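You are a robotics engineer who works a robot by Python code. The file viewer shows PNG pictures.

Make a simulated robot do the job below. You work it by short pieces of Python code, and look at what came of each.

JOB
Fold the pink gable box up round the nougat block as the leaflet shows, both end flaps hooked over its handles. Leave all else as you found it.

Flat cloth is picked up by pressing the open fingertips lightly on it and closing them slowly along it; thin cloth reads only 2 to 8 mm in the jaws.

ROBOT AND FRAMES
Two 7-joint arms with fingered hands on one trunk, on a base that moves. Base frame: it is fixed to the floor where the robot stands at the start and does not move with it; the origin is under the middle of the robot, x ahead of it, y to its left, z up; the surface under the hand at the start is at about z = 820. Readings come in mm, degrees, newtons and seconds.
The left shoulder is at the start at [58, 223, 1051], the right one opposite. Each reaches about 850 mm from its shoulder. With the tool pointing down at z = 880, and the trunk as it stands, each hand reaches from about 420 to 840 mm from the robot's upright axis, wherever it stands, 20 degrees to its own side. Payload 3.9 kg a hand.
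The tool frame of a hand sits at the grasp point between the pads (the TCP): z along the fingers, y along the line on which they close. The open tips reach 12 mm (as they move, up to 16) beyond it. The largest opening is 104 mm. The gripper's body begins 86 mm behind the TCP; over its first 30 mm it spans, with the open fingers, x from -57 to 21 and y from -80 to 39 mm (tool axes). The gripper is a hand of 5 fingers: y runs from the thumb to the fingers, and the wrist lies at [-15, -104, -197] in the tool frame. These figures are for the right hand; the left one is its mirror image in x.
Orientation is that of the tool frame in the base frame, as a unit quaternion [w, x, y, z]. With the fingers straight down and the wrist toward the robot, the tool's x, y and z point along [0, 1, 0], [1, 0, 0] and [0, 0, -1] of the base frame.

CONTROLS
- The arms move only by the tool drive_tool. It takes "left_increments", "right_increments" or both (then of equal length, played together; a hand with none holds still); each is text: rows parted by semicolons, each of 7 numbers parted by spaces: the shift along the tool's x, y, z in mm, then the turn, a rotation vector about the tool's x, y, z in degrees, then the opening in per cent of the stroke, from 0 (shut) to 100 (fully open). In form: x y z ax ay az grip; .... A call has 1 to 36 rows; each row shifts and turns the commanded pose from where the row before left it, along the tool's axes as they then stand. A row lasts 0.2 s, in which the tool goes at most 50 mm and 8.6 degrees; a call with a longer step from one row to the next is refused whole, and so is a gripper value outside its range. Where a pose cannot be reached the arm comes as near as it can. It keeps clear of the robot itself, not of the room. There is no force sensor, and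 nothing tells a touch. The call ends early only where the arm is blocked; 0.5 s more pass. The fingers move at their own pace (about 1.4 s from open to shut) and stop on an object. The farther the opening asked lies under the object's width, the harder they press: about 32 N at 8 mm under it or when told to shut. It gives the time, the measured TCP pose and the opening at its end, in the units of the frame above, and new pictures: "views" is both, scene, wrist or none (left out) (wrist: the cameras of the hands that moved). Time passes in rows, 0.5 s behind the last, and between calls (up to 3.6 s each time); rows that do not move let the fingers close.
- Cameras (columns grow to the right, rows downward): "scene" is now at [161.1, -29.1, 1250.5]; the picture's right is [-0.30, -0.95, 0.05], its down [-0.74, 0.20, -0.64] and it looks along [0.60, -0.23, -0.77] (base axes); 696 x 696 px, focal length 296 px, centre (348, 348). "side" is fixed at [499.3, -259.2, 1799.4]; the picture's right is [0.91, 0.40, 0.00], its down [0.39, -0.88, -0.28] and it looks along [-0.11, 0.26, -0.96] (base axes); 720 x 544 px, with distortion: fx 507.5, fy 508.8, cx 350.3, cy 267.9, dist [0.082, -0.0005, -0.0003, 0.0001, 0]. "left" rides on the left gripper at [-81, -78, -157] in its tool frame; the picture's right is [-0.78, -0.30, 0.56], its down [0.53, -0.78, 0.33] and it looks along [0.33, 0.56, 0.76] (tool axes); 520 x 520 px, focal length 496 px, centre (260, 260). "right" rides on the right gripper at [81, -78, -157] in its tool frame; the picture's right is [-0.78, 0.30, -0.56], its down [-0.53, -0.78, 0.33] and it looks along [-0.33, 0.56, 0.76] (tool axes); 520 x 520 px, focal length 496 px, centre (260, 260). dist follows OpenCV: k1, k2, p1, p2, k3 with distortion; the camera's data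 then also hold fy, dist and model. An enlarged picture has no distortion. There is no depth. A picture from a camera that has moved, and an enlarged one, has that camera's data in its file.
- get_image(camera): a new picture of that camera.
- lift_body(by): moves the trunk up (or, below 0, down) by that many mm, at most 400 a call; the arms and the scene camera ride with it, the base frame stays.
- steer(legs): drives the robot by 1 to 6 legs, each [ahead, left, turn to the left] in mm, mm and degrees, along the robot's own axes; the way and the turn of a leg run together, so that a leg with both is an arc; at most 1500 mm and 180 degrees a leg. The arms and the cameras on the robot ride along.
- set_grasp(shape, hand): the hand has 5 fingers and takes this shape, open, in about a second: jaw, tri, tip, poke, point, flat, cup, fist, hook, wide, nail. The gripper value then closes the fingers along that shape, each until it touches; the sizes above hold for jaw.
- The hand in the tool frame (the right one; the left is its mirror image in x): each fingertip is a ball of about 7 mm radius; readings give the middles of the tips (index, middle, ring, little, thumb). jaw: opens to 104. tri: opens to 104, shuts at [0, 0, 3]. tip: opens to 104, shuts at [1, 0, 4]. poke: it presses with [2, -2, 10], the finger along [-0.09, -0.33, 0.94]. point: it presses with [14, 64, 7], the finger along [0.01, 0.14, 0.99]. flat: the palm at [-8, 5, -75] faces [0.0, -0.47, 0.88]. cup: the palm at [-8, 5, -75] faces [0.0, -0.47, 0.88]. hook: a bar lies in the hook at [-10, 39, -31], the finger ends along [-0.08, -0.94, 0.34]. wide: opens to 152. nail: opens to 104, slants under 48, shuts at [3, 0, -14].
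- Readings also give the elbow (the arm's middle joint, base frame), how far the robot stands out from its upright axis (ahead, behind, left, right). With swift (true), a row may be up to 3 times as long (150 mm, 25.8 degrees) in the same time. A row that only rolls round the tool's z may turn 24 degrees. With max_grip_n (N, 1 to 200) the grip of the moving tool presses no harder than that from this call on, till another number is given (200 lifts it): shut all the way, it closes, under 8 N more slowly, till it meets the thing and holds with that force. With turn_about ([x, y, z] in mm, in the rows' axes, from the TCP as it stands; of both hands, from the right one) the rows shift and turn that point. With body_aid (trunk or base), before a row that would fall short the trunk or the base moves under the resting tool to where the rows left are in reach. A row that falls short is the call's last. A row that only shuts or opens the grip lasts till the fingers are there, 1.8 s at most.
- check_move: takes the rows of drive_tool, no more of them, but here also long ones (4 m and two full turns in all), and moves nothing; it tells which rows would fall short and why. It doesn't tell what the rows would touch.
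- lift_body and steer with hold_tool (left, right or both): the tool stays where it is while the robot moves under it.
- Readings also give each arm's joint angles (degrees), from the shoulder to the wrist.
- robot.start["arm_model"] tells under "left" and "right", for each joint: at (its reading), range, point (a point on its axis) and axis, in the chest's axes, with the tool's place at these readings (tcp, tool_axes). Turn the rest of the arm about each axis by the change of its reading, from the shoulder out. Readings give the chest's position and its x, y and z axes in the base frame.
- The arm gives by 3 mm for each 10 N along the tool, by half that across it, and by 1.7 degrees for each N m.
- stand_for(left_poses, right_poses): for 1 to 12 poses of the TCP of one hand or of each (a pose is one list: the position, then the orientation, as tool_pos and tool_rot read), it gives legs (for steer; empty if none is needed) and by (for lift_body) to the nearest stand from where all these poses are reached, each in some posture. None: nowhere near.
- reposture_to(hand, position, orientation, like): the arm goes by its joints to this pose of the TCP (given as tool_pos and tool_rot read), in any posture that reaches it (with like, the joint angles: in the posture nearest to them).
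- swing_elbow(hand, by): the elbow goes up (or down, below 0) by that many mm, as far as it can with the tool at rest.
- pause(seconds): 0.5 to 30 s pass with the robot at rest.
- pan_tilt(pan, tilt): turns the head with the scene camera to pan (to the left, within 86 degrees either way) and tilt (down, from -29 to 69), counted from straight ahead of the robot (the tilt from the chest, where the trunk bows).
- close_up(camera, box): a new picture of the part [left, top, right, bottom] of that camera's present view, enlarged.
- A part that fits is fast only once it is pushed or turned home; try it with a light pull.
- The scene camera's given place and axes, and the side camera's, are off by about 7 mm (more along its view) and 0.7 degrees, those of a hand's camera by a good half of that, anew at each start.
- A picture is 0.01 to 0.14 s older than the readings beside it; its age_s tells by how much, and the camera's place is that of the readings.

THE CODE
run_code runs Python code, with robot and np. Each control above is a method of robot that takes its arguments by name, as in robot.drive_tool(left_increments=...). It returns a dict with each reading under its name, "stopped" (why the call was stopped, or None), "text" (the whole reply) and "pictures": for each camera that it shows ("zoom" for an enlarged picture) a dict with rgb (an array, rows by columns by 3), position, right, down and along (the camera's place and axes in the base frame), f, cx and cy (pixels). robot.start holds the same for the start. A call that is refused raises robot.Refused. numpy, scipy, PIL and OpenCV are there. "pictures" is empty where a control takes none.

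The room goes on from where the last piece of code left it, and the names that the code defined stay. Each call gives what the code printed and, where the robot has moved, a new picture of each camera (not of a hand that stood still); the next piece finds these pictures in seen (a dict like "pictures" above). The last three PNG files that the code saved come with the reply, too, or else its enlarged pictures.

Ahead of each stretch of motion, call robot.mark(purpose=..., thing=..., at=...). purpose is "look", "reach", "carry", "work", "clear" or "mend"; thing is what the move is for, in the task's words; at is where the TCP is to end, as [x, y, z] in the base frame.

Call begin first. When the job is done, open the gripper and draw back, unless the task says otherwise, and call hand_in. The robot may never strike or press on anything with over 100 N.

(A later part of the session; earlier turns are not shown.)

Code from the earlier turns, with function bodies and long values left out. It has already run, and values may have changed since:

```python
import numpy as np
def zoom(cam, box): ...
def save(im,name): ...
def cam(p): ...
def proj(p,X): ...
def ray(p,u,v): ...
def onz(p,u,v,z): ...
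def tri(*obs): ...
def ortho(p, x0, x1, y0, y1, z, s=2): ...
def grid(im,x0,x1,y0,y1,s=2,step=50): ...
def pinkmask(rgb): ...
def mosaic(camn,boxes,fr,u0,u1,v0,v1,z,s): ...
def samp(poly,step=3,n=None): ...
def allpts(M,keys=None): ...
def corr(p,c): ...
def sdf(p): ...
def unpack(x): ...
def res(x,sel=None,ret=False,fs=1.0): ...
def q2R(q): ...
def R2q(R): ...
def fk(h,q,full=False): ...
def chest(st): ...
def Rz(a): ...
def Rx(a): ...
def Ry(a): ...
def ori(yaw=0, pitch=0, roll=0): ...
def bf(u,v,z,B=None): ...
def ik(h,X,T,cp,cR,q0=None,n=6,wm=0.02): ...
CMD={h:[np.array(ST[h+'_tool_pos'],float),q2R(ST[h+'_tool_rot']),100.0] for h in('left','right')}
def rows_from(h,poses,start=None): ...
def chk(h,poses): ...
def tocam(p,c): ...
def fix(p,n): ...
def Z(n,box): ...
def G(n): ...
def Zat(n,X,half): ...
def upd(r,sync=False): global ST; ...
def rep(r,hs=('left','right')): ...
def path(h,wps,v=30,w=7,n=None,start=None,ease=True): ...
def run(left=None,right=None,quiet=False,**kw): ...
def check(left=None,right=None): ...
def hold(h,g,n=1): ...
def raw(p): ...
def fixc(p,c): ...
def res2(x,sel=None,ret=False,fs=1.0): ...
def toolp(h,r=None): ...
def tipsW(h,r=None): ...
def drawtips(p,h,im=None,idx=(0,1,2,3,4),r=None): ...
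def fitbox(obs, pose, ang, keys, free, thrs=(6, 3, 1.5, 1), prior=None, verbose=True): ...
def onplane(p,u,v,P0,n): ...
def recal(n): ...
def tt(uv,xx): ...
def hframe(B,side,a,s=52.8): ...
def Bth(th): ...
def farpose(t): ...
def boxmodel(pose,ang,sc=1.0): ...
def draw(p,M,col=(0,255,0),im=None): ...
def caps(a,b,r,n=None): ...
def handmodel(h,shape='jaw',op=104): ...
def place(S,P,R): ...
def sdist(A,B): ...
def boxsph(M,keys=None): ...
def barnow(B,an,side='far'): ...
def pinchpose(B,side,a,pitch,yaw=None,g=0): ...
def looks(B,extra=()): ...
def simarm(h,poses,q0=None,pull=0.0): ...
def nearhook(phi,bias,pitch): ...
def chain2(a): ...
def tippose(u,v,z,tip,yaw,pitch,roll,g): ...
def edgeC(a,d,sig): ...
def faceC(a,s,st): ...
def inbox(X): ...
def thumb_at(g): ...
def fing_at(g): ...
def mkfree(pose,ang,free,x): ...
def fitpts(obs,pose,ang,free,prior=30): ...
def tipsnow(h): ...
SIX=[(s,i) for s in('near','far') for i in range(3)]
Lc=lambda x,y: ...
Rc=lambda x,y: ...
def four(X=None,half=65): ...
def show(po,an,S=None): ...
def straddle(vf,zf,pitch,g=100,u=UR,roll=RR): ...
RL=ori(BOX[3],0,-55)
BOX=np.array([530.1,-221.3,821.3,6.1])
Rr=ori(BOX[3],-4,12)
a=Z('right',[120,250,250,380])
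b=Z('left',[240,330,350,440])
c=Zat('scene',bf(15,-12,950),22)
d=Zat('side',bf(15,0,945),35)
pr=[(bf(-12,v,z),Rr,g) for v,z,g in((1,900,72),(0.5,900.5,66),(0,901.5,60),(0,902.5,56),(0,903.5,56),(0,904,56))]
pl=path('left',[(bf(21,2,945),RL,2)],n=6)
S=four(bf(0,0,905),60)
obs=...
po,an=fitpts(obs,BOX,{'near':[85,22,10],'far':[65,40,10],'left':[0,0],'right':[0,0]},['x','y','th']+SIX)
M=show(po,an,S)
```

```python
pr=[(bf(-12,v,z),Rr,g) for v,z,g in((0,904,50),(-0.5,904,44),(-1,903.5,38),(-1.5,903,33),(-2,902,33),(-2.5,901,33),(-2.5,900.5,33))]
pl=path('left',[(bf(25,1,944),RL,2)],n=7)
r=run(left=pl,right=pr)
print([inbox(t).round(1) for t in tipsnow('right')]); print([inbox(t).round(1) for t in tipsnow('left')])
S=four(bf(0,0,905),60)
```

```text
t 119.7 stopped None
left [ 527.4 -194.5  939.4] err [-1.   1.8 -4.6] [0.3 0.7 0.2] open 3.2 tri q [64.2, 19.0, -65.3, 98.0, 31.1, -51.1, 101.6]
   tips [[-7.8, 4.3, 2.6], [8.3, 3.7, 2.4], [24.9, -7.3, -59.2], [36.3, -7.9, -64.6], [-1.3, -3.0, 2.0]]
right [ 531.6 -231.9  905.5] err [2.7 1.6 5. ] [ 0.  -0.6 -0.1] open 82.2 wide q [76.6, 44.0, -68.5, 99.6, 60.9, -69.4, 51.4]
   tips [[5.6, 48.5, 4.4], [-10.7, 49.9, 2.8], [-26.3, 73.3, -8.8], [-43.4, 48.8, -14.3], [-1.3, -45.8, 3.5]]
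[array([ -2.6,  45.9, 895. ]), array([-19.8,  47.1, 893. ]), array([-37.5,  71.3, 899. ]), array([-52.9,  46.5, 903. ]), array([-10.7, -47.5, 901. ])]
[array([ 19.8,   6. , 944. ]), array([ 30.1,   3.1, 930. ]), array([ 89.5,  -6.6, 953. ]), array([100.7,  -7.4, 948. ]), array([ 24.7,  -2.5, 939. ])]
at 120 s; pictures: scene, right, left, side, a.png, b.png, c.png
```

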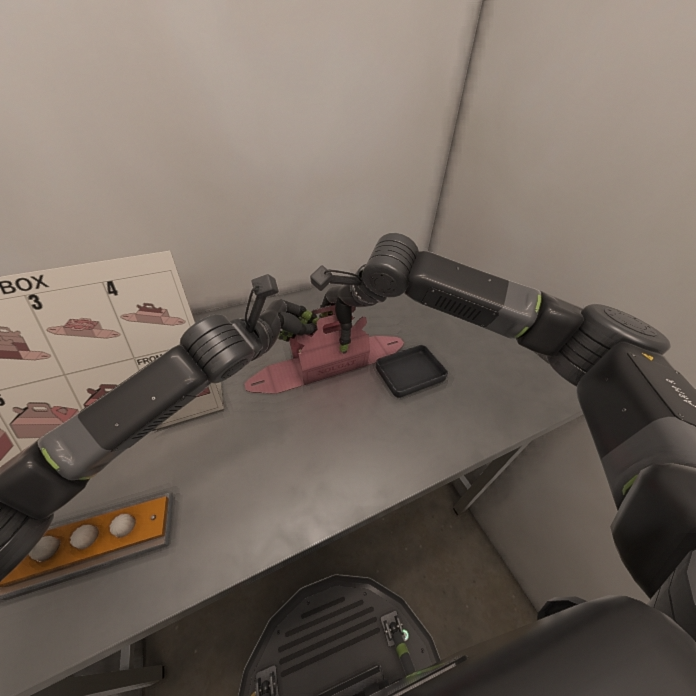

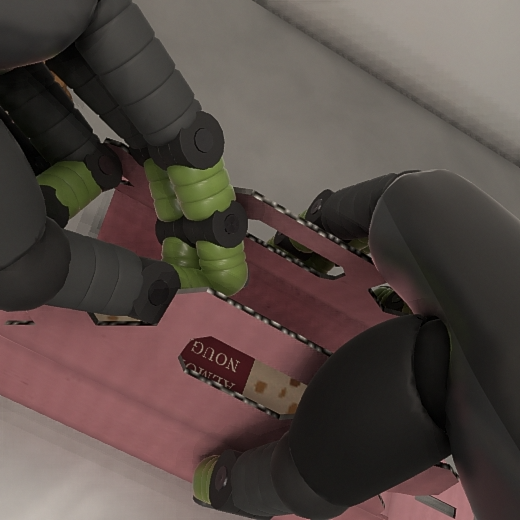

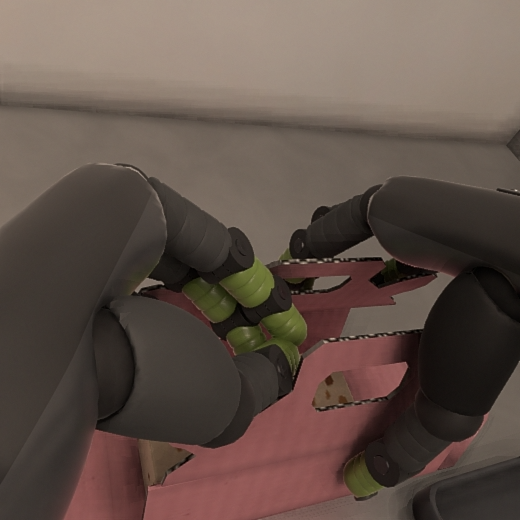

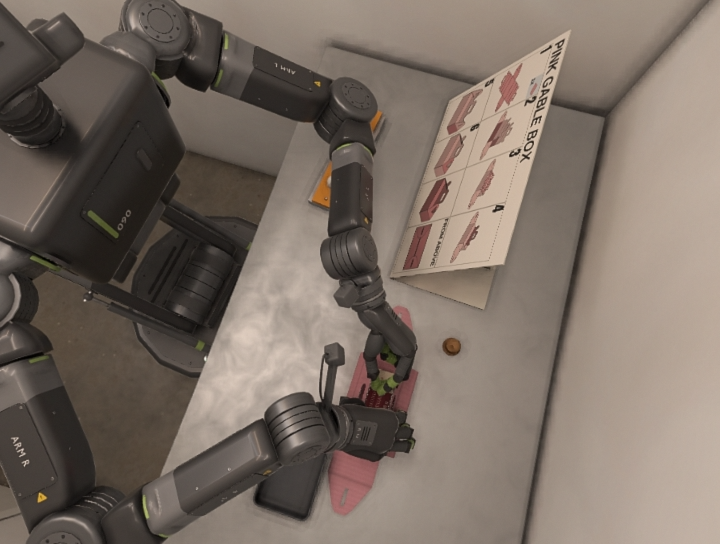

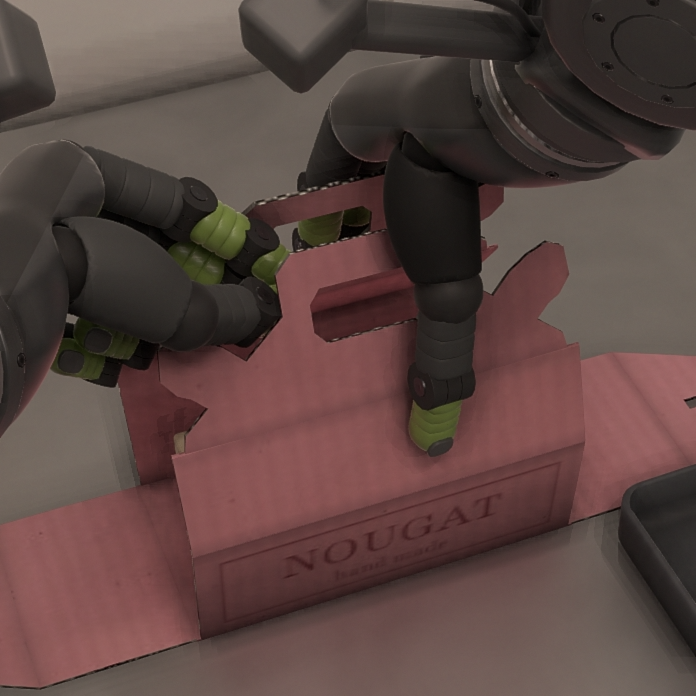

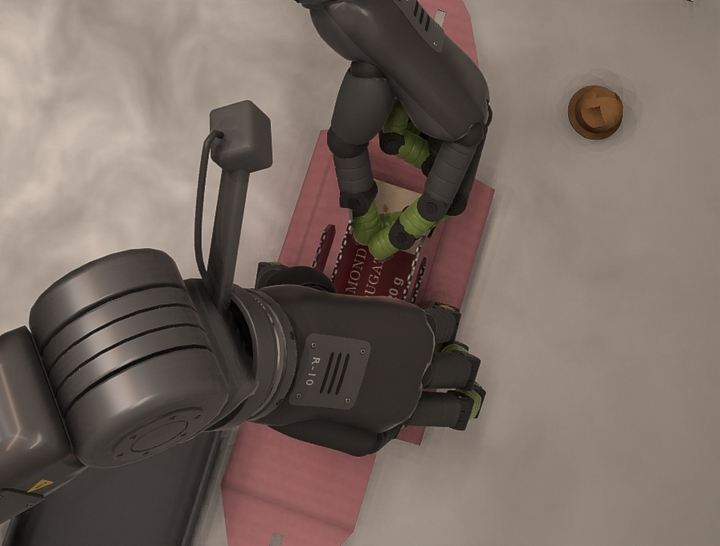

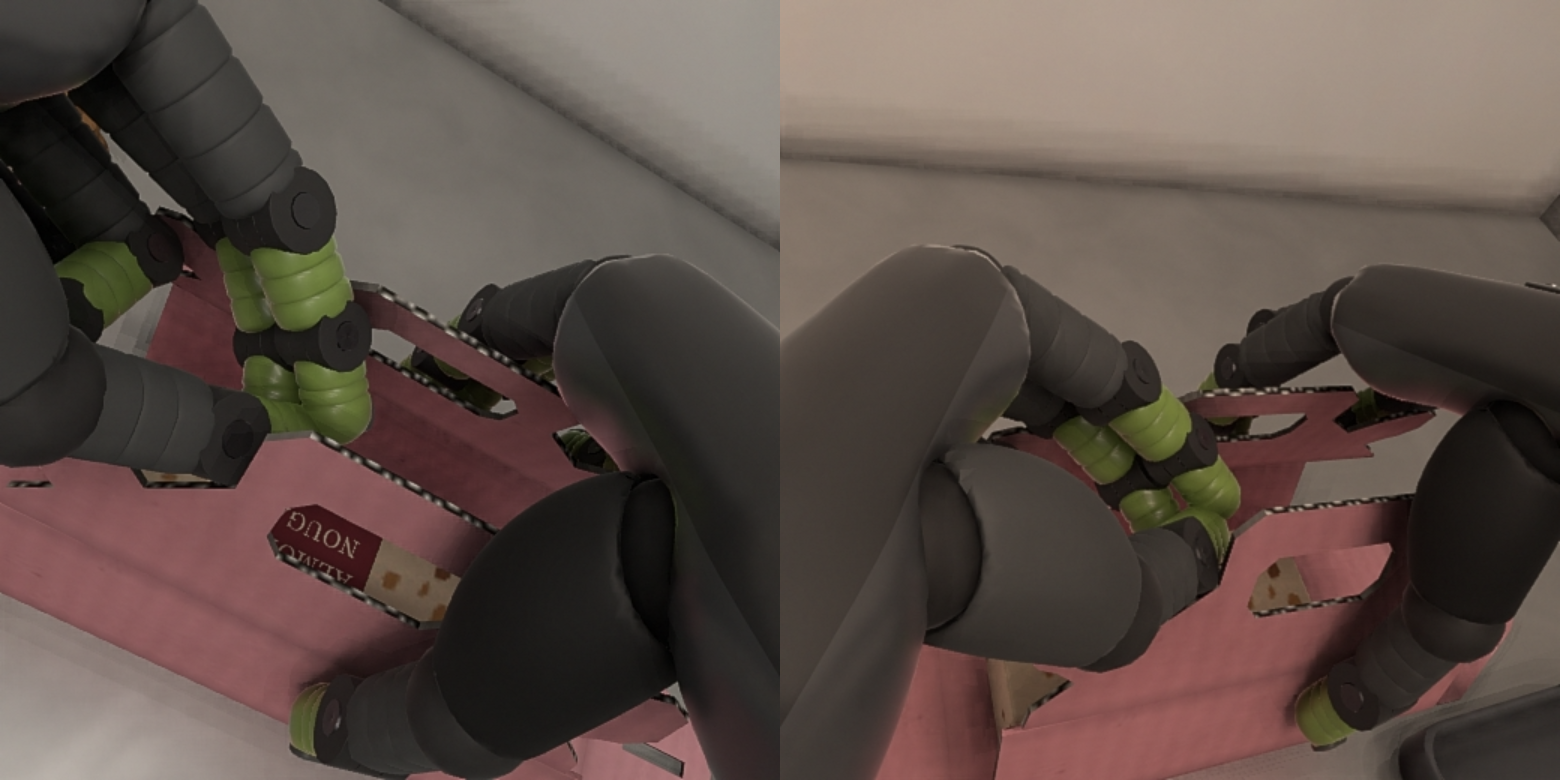

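```python
obs=[(S[0],'near_w1',0,(201,638)),(S[0],'near_w1',1,(192,558)),(S[0],'near_r1',1,(171,455)),(S[0],'near_w2',0,(568,522)),(S[0],'near_w2',1,(585,443)),(S[0],'near_r2',1,(580,344)),
(S[0],'near_h',10,(248,361)),(S[0],'far_w1',0,(139,485)),(S[0],'near_h',13,(290,251)),(S[0],'near_h',20,(547,241)),(S[0],'far_h',13,(256,202)),(S[0],'far_r2',1,(499,245)),
(S[2],'near_h',10,Rc(146,486)),(S[2],'near_h',13,Rc(315,434)),(S[2],'far_h',13,Rc(383,286)),(S[3],'far_r2',1,Lc(1373,455)),(S[3],'far_w2',1,Lc(1305,461)),(S[3],'far_h',14,Lc(1348,389)),(S[1],'far_w1',1,(495,190)),(S[1],'near_w1',1,(320,131)),(S[3],'near_h',13,Lc(1268,510)),(S[3],'near_r1',1,Lc(1001,729))]
po,an=fitpts(obs,BOX,{'near':[85,25,0],'far':[68,60,-25],'left':[0,0],'right':[0,0]},['x','y','th']+SIX)
M=show(po,an,S)
```

```text
resid [0.8 0.6 0.9 1.6 1.  1.  1.7 0.6 0.7 0.7 1.5 0.6 0.6 0.4 0.7 1.3 5.6 1.5
 0.3 1.8 1.1 1.5]
[ 529.7 -221.5  821.3    4.7] {'near': array([82., 27.,  0.]), 'far': array([ 69.,  59., -27.]), 'left': array([0., 0.]), 'right': array([0., 0.])}
near shoulder [ 76.  -47.4 876.2] base [ 75.6 -34.2 914.5] hole [ 16.2 -27.3 938.5] [ 16.  -20.7 957.7] top [ 23.8 -15.9 971. ] ear [ 66.6 -20.9 953.4]
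far shoulder [ 73.3  62.1 873.2] base [ 73.9  36.9 904.9] hole [ 14.8  30.2 929.7] [ 14.9  26.  949.6] top [ 22.8  23.3 963.4] ear [ 65.4  28.2 945.2]
at 120 s; pictures: a.png, b.png, c.png
```

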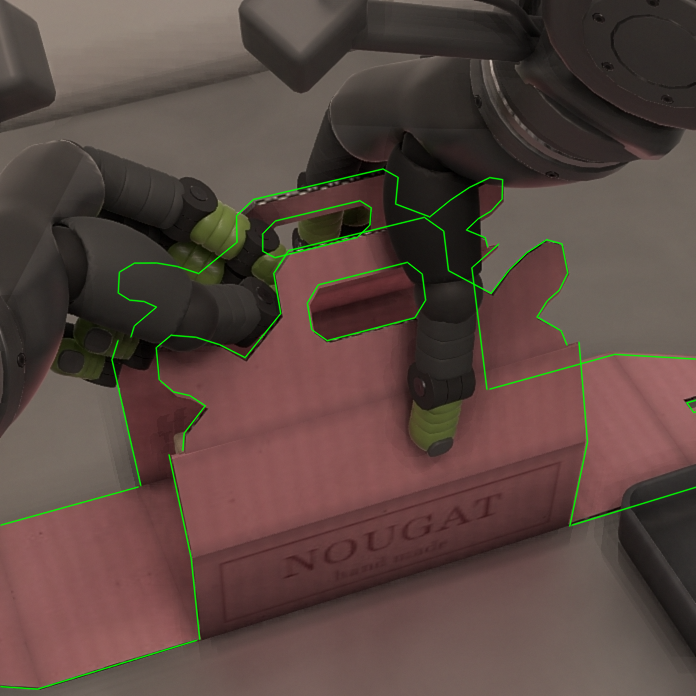

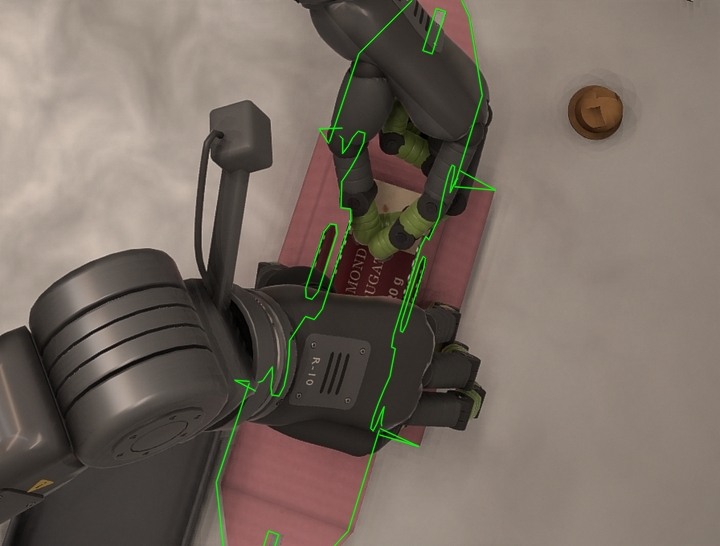

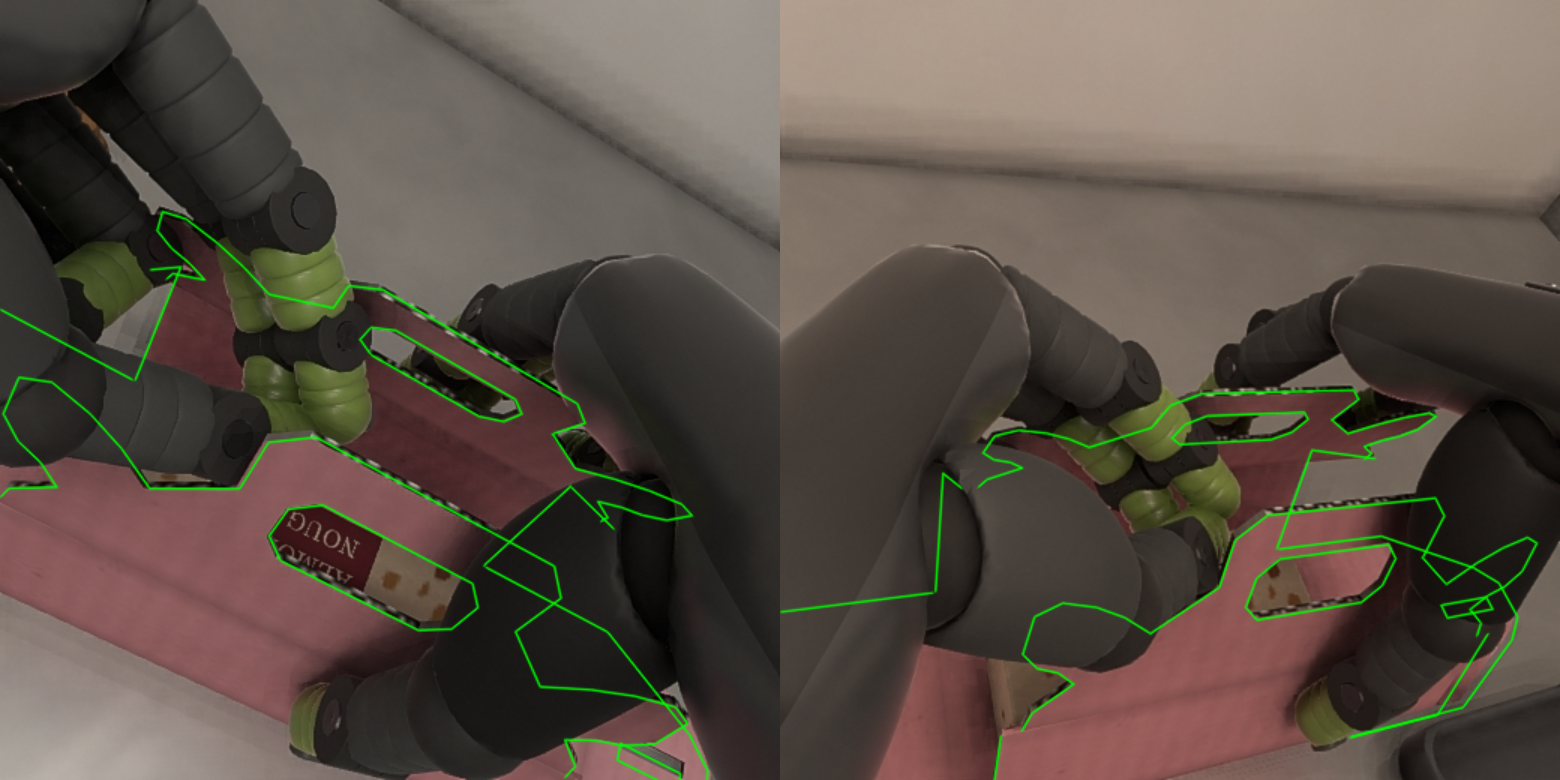

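```python
pl=path('left',[(bf(23,2,955),RL,2)],n=3,ease=False); pl+=path('left',[(bf(22,2,952),RL,2)],n=5,start=pl[-1])
pr=[tuple(CMD['right'])]*2+path('right',[(bf(-12,-2,897),ori(BOX[3],0.5,10),20)],n=6)
r=run(left=pl,right=pr)
print([inbox(t).round(1) for t in tipsnow('right')]); print([inbox(t).round(1) for t in tipsnow('left')])
S=four(bf(0,0,905),60)
```

```text
t 121.9 stopped None
left [ 529.4 -196.   948.8] err [-0.4  3.2 -3.2] [0.4 0.6 0.2] open 1.2 tri q [65.6, 18.7, -65.4, 97.7, 31.9, -51.7, 101.9]
   tips [[-7.8, 6.4, 4.0], [9.3, 5.4, 2.7], [25.1, -8.3, -58.2], [37.4, -7.4, -63.9], [1.3, -5.4, 1.7]]
right [ 532.5 -231.3  902.3] err [3.1 2.1 5.3] [-0.1 -0.4  0. ] open 83.2 wide q [75.2, 44.9, -69.3, 102.9, 54.4, -68.0, 54.8]
   tips [[6.1, 47.9, 4.8], [-11.0, 48.8, 4.0], [-26.3, 73.3, -8.8], [-44.7, 48.2, -13.7], [0.0, -46.0, 3.9]]
[array([ -3.6,  45.8, 895. ]), array([-19.8,  47.1, 892. ]), array([-37.5,  71.3, 902. ]), array([-55.9,  46.2, 904. ]), array([ -8.7, -47.3, 893. ])]
[array([ 15.5,   8.6, 951. ]), array([ 26.6,   7.8, 938. ]), array([ 85.4,  -6.1, 960. ]), array([ 96.6,  -6.9, 953. ]), array([ 22.9,  -4.7, 945. ])]
at 122 s; pictures: scene, right, left, side, a.png, b.png, c.png
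```

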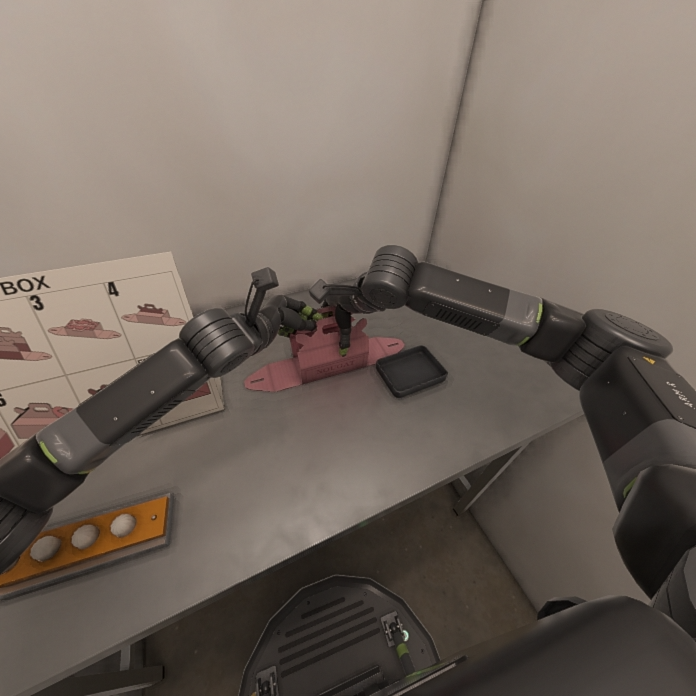

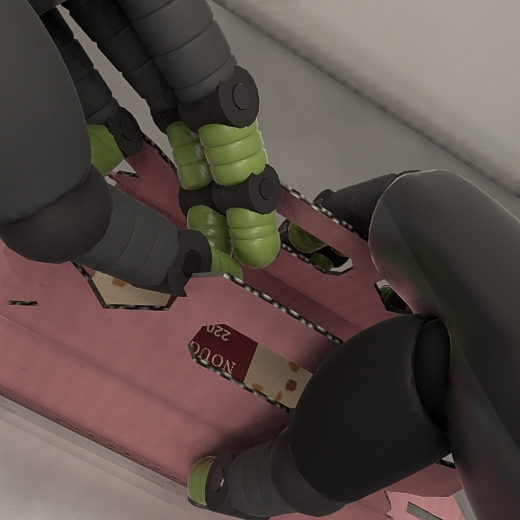

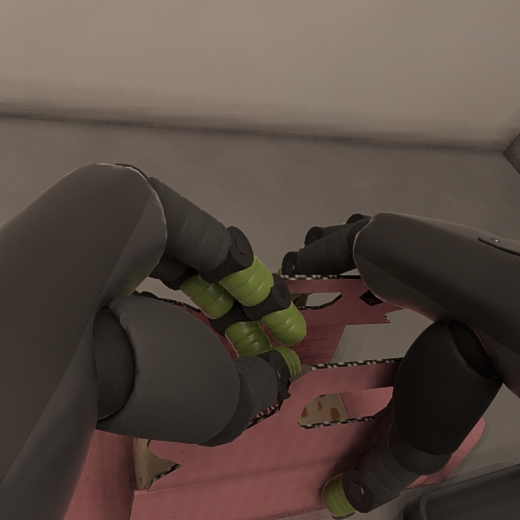

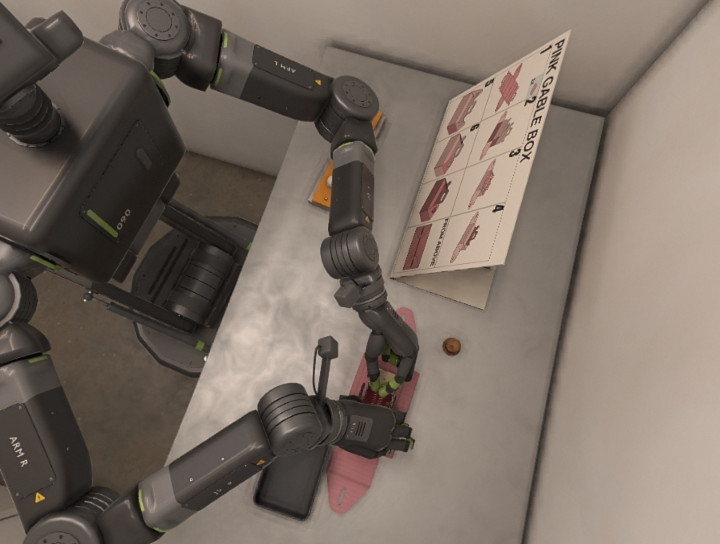

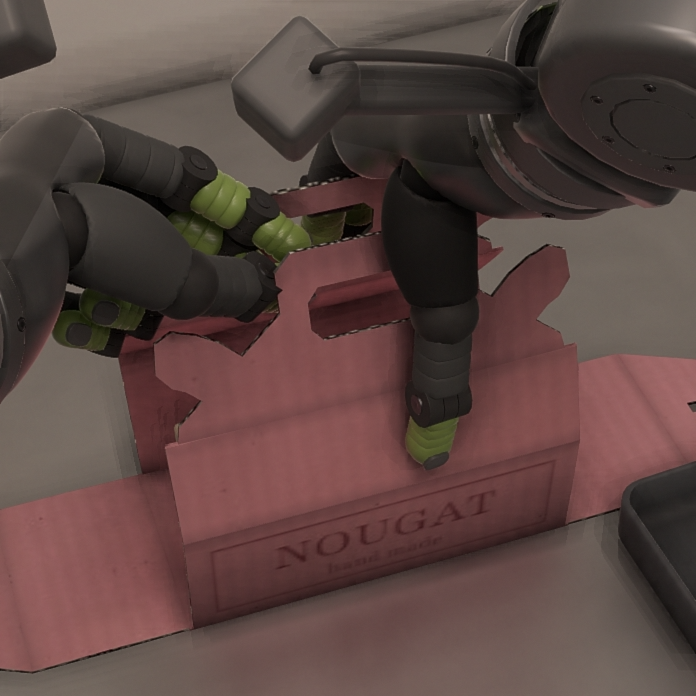

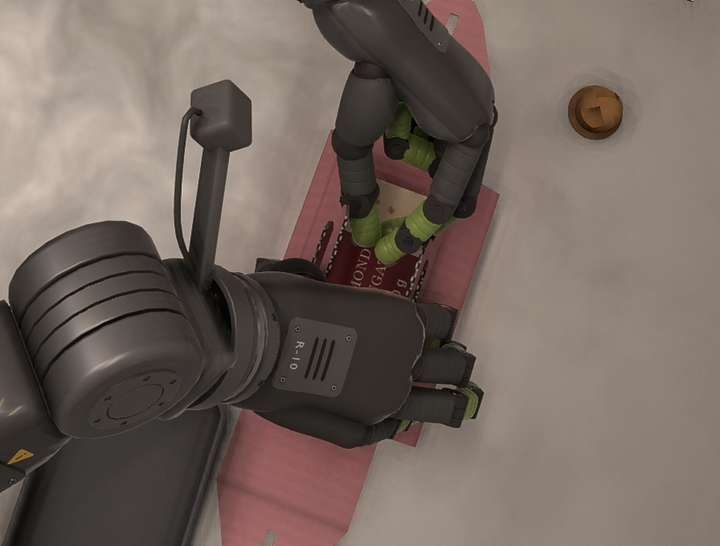

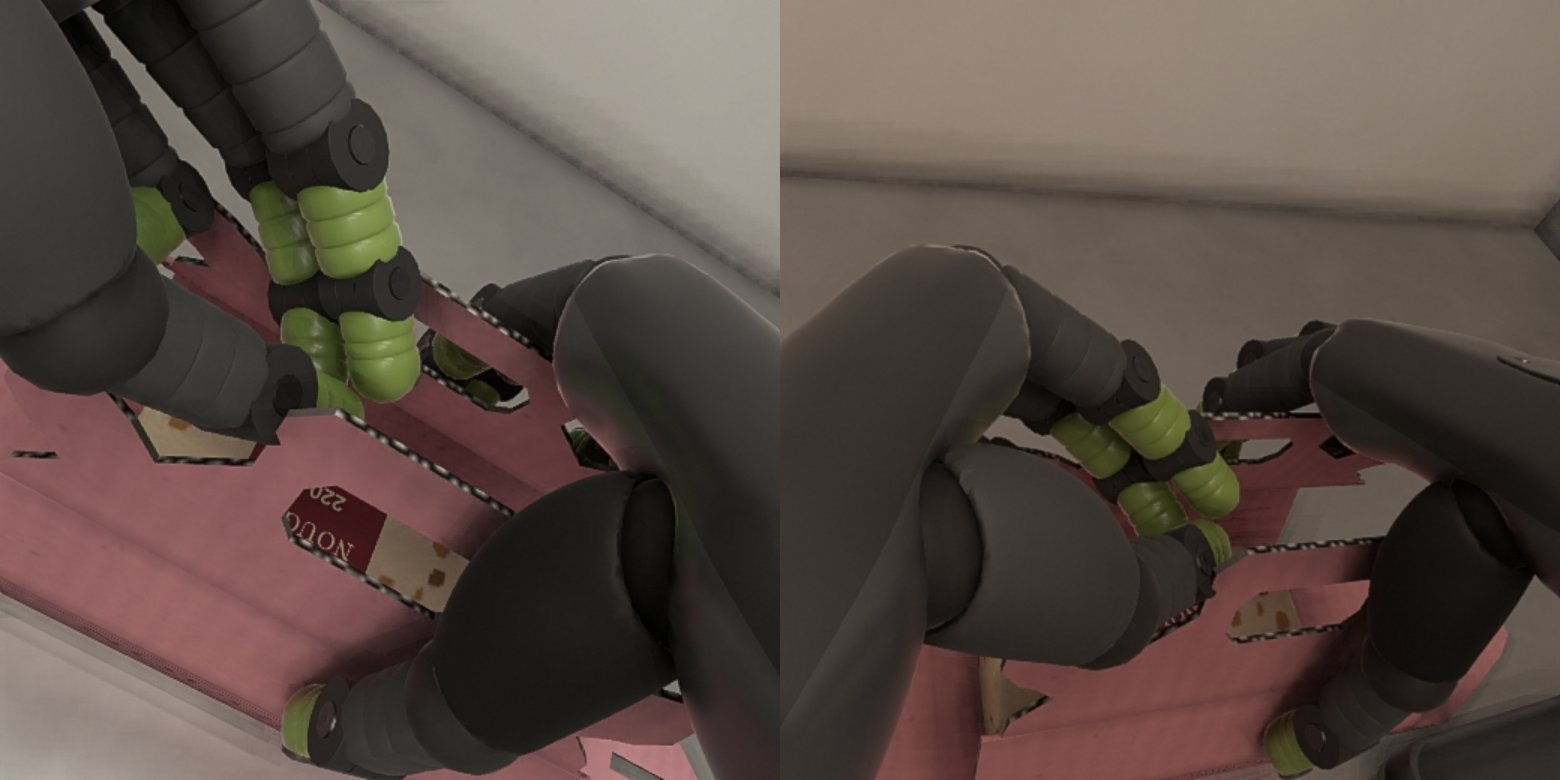

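```python
print(r['text'])
obs=[(S[0],'near_w1',0,(192,628)),(S[0],'near_w1',1,(184,544)),(S[0],'near_r1',1,(167,446)),(S[0],'near_w2',0,(565,523)),(S[0],'near_w2',1,(580,440)),(S[0],'near_r2',1,(577,344)),
(S[0],'near_h',10,(243,356)),(S[0],'far_w1',0,(141,473)),(S[0],'near_h',13,(289,253)),(S[0],'near_h',20,(549,245)),(S[0],'far_r2',1,(502,248)),
(S[2],'near_h',10,Rc(157,461)),(S[2],'near_h',13,Rc(337,409)),(S[3],'far_r2',1,Lc(1365,484)),(S[3],'far_h',17,Lc(1335,457)),(S[1],'far_w1',1,(500,194)),(S[1],'near_w1',1,(333,130)),(S[3],'near_h',13,Lc(1247,549)),(S[3],'near_r1',1,Lc(983,737)),(S[1],'far_w2',1,(417,447)),(S[2],'far_h',17,Rc(580,464))]
po,an=fitpts(obs,BOX,{'near':[85,25,0],'far':[68,60,-25],'left':[0,0],'right':[0,0]},['x','y','th']+SIX)
BOX=po.copy(); M=show(po,an,S)
print([inbox(t).round(1) for t in tipsnow('right')]); print([inbox(t).round(1) for t in tipsnow('left')])
```

```text
t: 121.9
left_tool_pos: [529.4, -196.0, 948.8]
left_tool_rot: [0.338, 0.592, 0.663, -0.309]
left_opening: 1.2
left_shape: tri
left_fingertips: [[-7.8, 6.4, 4.0], [9.3, 5.4, 2.7], [25.1, -8.3, -58.2], [37.4, -7.4, -63.9], [1.3, -5.4, 1.7]]
left_joint angles: [65.6, 18.7, -65.4, 97.7, 31.9, -51.7, 101.9]
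left_elbow: [283.9, 228.6, 976.9]
right_tool_pos: [532.5, -231.3, 902.3]
right_tool_rot: [-0.059, 0.666, 0.741, 0.063]
right_opening: 83.2
right_shape: wide
right_fingertips: [[6.1, 47.9, 4.8], [-11.0, 48.8, 4.0], [-26.3, 73.3, -8.8], [-44.7, 48.2, -13.7], [0.0, -46.0, 3.9]]
right_joint angles: [75.2, 44.9, -69.3, 102.9, 54.4, -68.0, 54.8]
right_elbow: [239.3, -524.6, 1047.6]
left joints allow a turn about the tool's z of: [160.0, -140.0]
right joints allow a turn about the tool's z of: [150.0, -150.0]
trunk travel left (down, up): [-241.0, 151.0]
robot x, y, heading: [-28.4, -85.7, 0.3]
stands out: [646.0, 398.0, 381.0, 517.0]
chest position: [-33.8, -85.0, 1123.5]
chest axes: [[0.9965, 0.004, -0.0831], [-0.004, 1.0, 0.0004], [0.0831, -0.0001, 0.9965]]
head pan, tilt: [-18.0, 40.8]
resid [0.6 1.  1.5 0.1 0.9 0.7 1.  0.2 0.8 0.8 0.5 1.1 0.8 0.3 0.8 0.4 2.2 1.8
 1.7 1.2 1. ]
[ 532.6 -220.9  821.3    2.8] {'near': array([83., 21.,  0.]), 'far': array([ 71.,  61., -30.]), 'left': array([0., 0.]), 'right': array([0., 0.])}
near shoulder [ 75.  -48.1 876.3] base [ 75.  -38.5 915.6] hole [ 15.7 -32.4 940.3] [ 15.7 -27.5 960. ] top [ 23.6 -24.1 973.7] ear [ 66.3 -28.6 955.6]
far shoulder [ 75.   59.2 873.7] base [ 75.   32.3 903.9] hole [ 15.7  27.1 928.8] [ 15.7  23.  948.7] top [ 23.6  20.1 962.5] ear [ 66.3  23.9 944.2]
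[array([ -1.2,  43.4, 895. ]), array([-17.3,  45.6, 892. ]), array([-33.5,  70.8, 902. ]), array([-53.4,  46.8, 904. ]), array([-11.7, -49.2, 893. ])]
[array([ 15.7,   5.2, 951. ]), array([ 26.8,   3.7, 938. ]), array([ 84.7, -13.5, 960. ]), array([ 95.8, -15. , 953. ]), array([ 22.4,  -8.5, 945. ])]
at 122 s; pictures: scene, side, a.png, b.png, c.png
```

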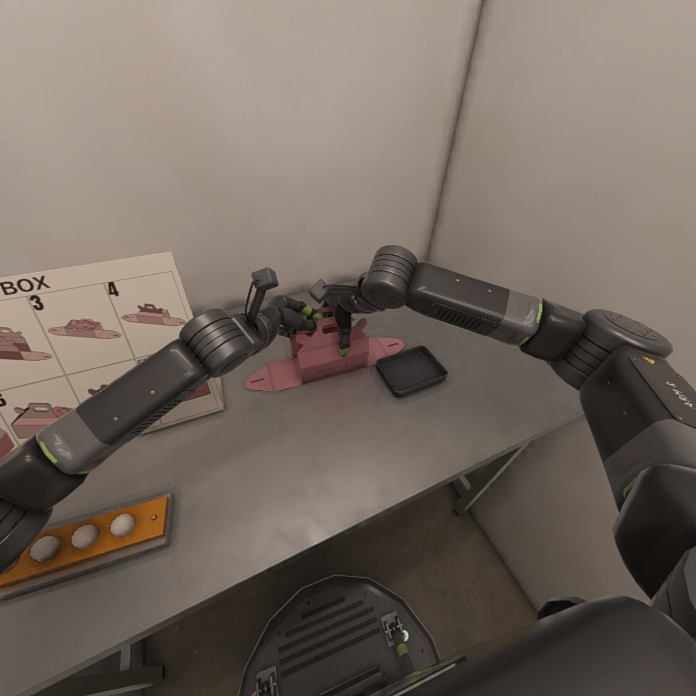

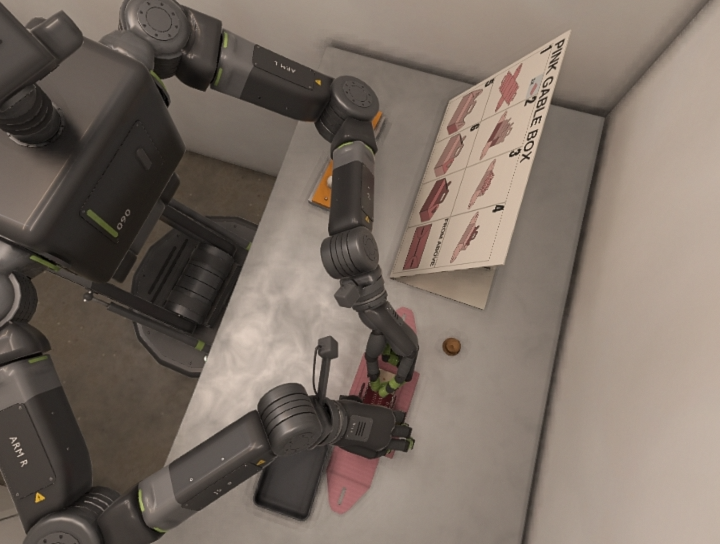

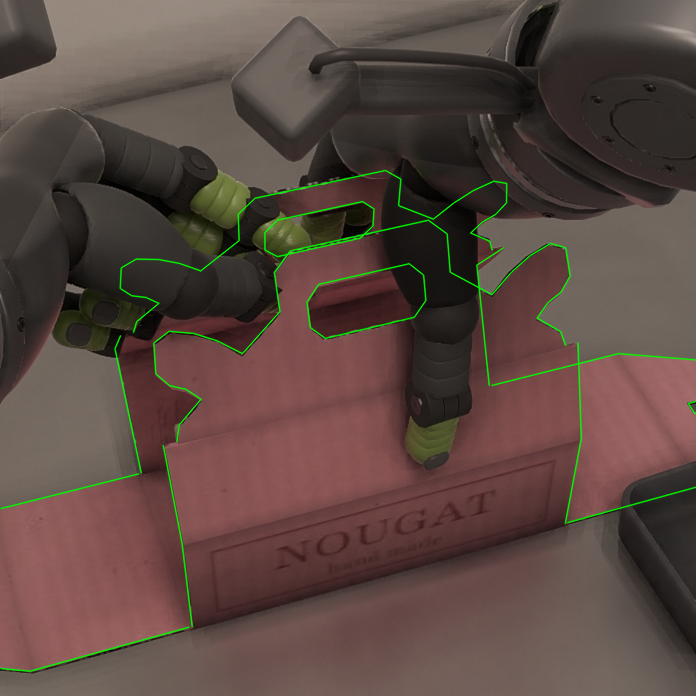

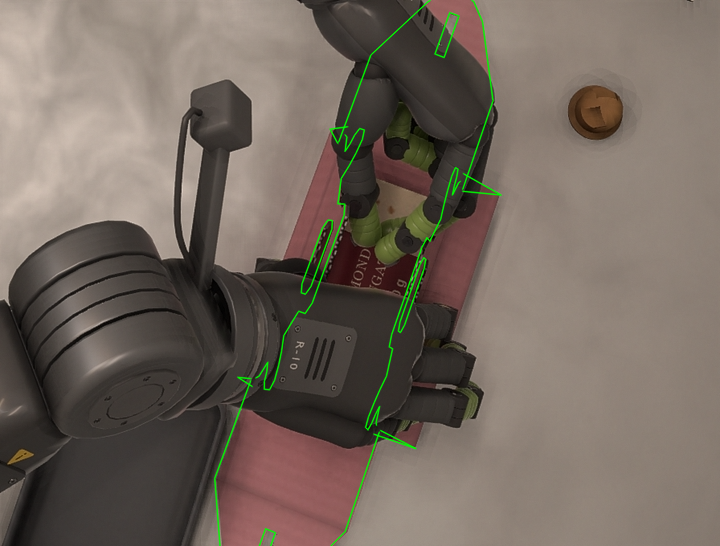

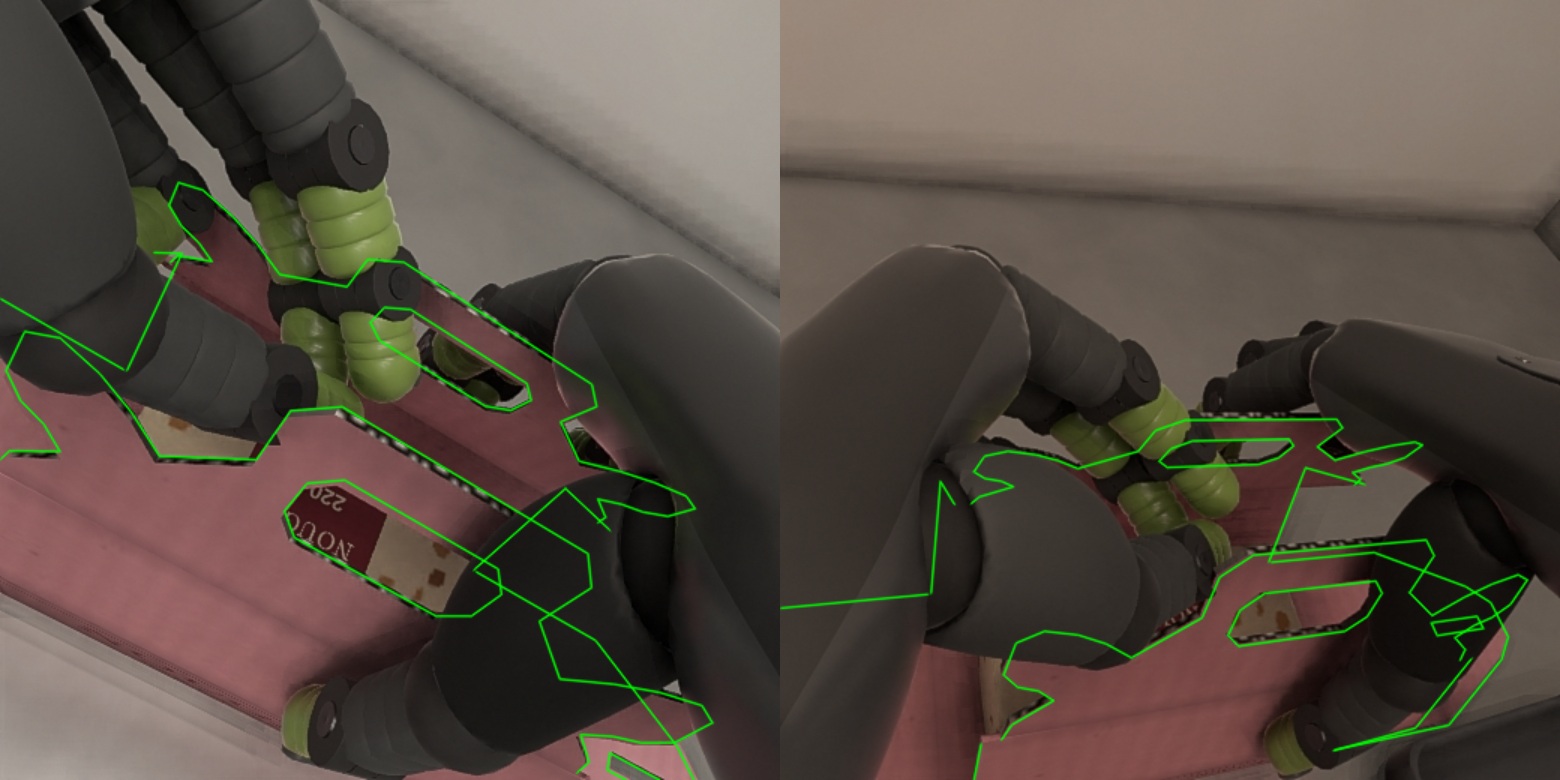

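```python
YAW=5.5
Rr=ori(YAW,0,8)
P0,R0,_=CMD['right']
pr=[(P0+[0,0,2],R0,70),(P0+[1,0,6],R0,70),(P0+[1.5,0,9],R0,70)]
pr+=path('right',[(bf(-10,-1,923),Rr,70)],n=4,start=pr[-1])
pl=path('left',[(bf(23,1,953),RL,2)],n=7)
for k in(0,3,6):
    print(sdist(place(handmodel('left','tri',2),*pl[k][:2]),place(handmodel('right','wide',104),*pr[k][:2])))
robot.mark(purpose='mend',thing='handles of the pink gable box',at=bf(-10,-1,923).round().tolist())
r=run(left=pl,right=pr,max_grip_n=30)
print([inbox(t).round(1) for t in tipsnow('right')]); print([inbox(t).round(1) for t in tipsnow('left')])
S=four(bf(0,0,905),60)
```

```text
(22.3, 'cam', 'cam')
(17.1, 'cam', 'cam')
(5.5, 'cam', 'cam')
t 123.8 stopped None
left [ 532.9 -197.9  946.3] err [ 0.4  0.  -6.7] [0.5 0.6 0.1] open 3.1 tri q [65.6, 18.6, -65.5, 97.0, 32.3, -51.1, 101.4]
   tips [[-8.6, 8.0, 4.7], [9.5, 6.9, 3.1], [25.0, -7.5, -55.8], [36.1, -9.8, -62.0], [-0.9, -9.1, 3.5]]
right [ 532.4 -228.5  923.1] err [0.3 2.5 0.1] [ 0.3 -0.1  0.3] open 104.1 wide q [78.1, 43.3, -68.8, 102.8, 55.6, -72.7, 54.7]
   tips [[6.4, 55.3, 3.4], [-10.6, 61.2, 3.1], [-26.3, 73.3, -8.8], [-43.2, 57.3, -19.4], [0.4, -61.3, 0.7]]
[array([  1.3,  54.5, 921. ]), array([-15. ,  60.7, 919. ]), array([-32.6,  72.9, 928. ]), array([-50.,  59., 938.]), array([-11. , -62.2, 923. ])]
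[array([ 16.5,   9.2, 953. ]), array([ 27.6,   7.7, 939. ]), array([ 84.5,  -9.5, 960. ]), array([ 95.7, -13. , 954. ]), array([ 21.4,  -8.6, 946. ])]
at 124 s; pictures: scene, right, left, side, a.png, b.png, c.png
```

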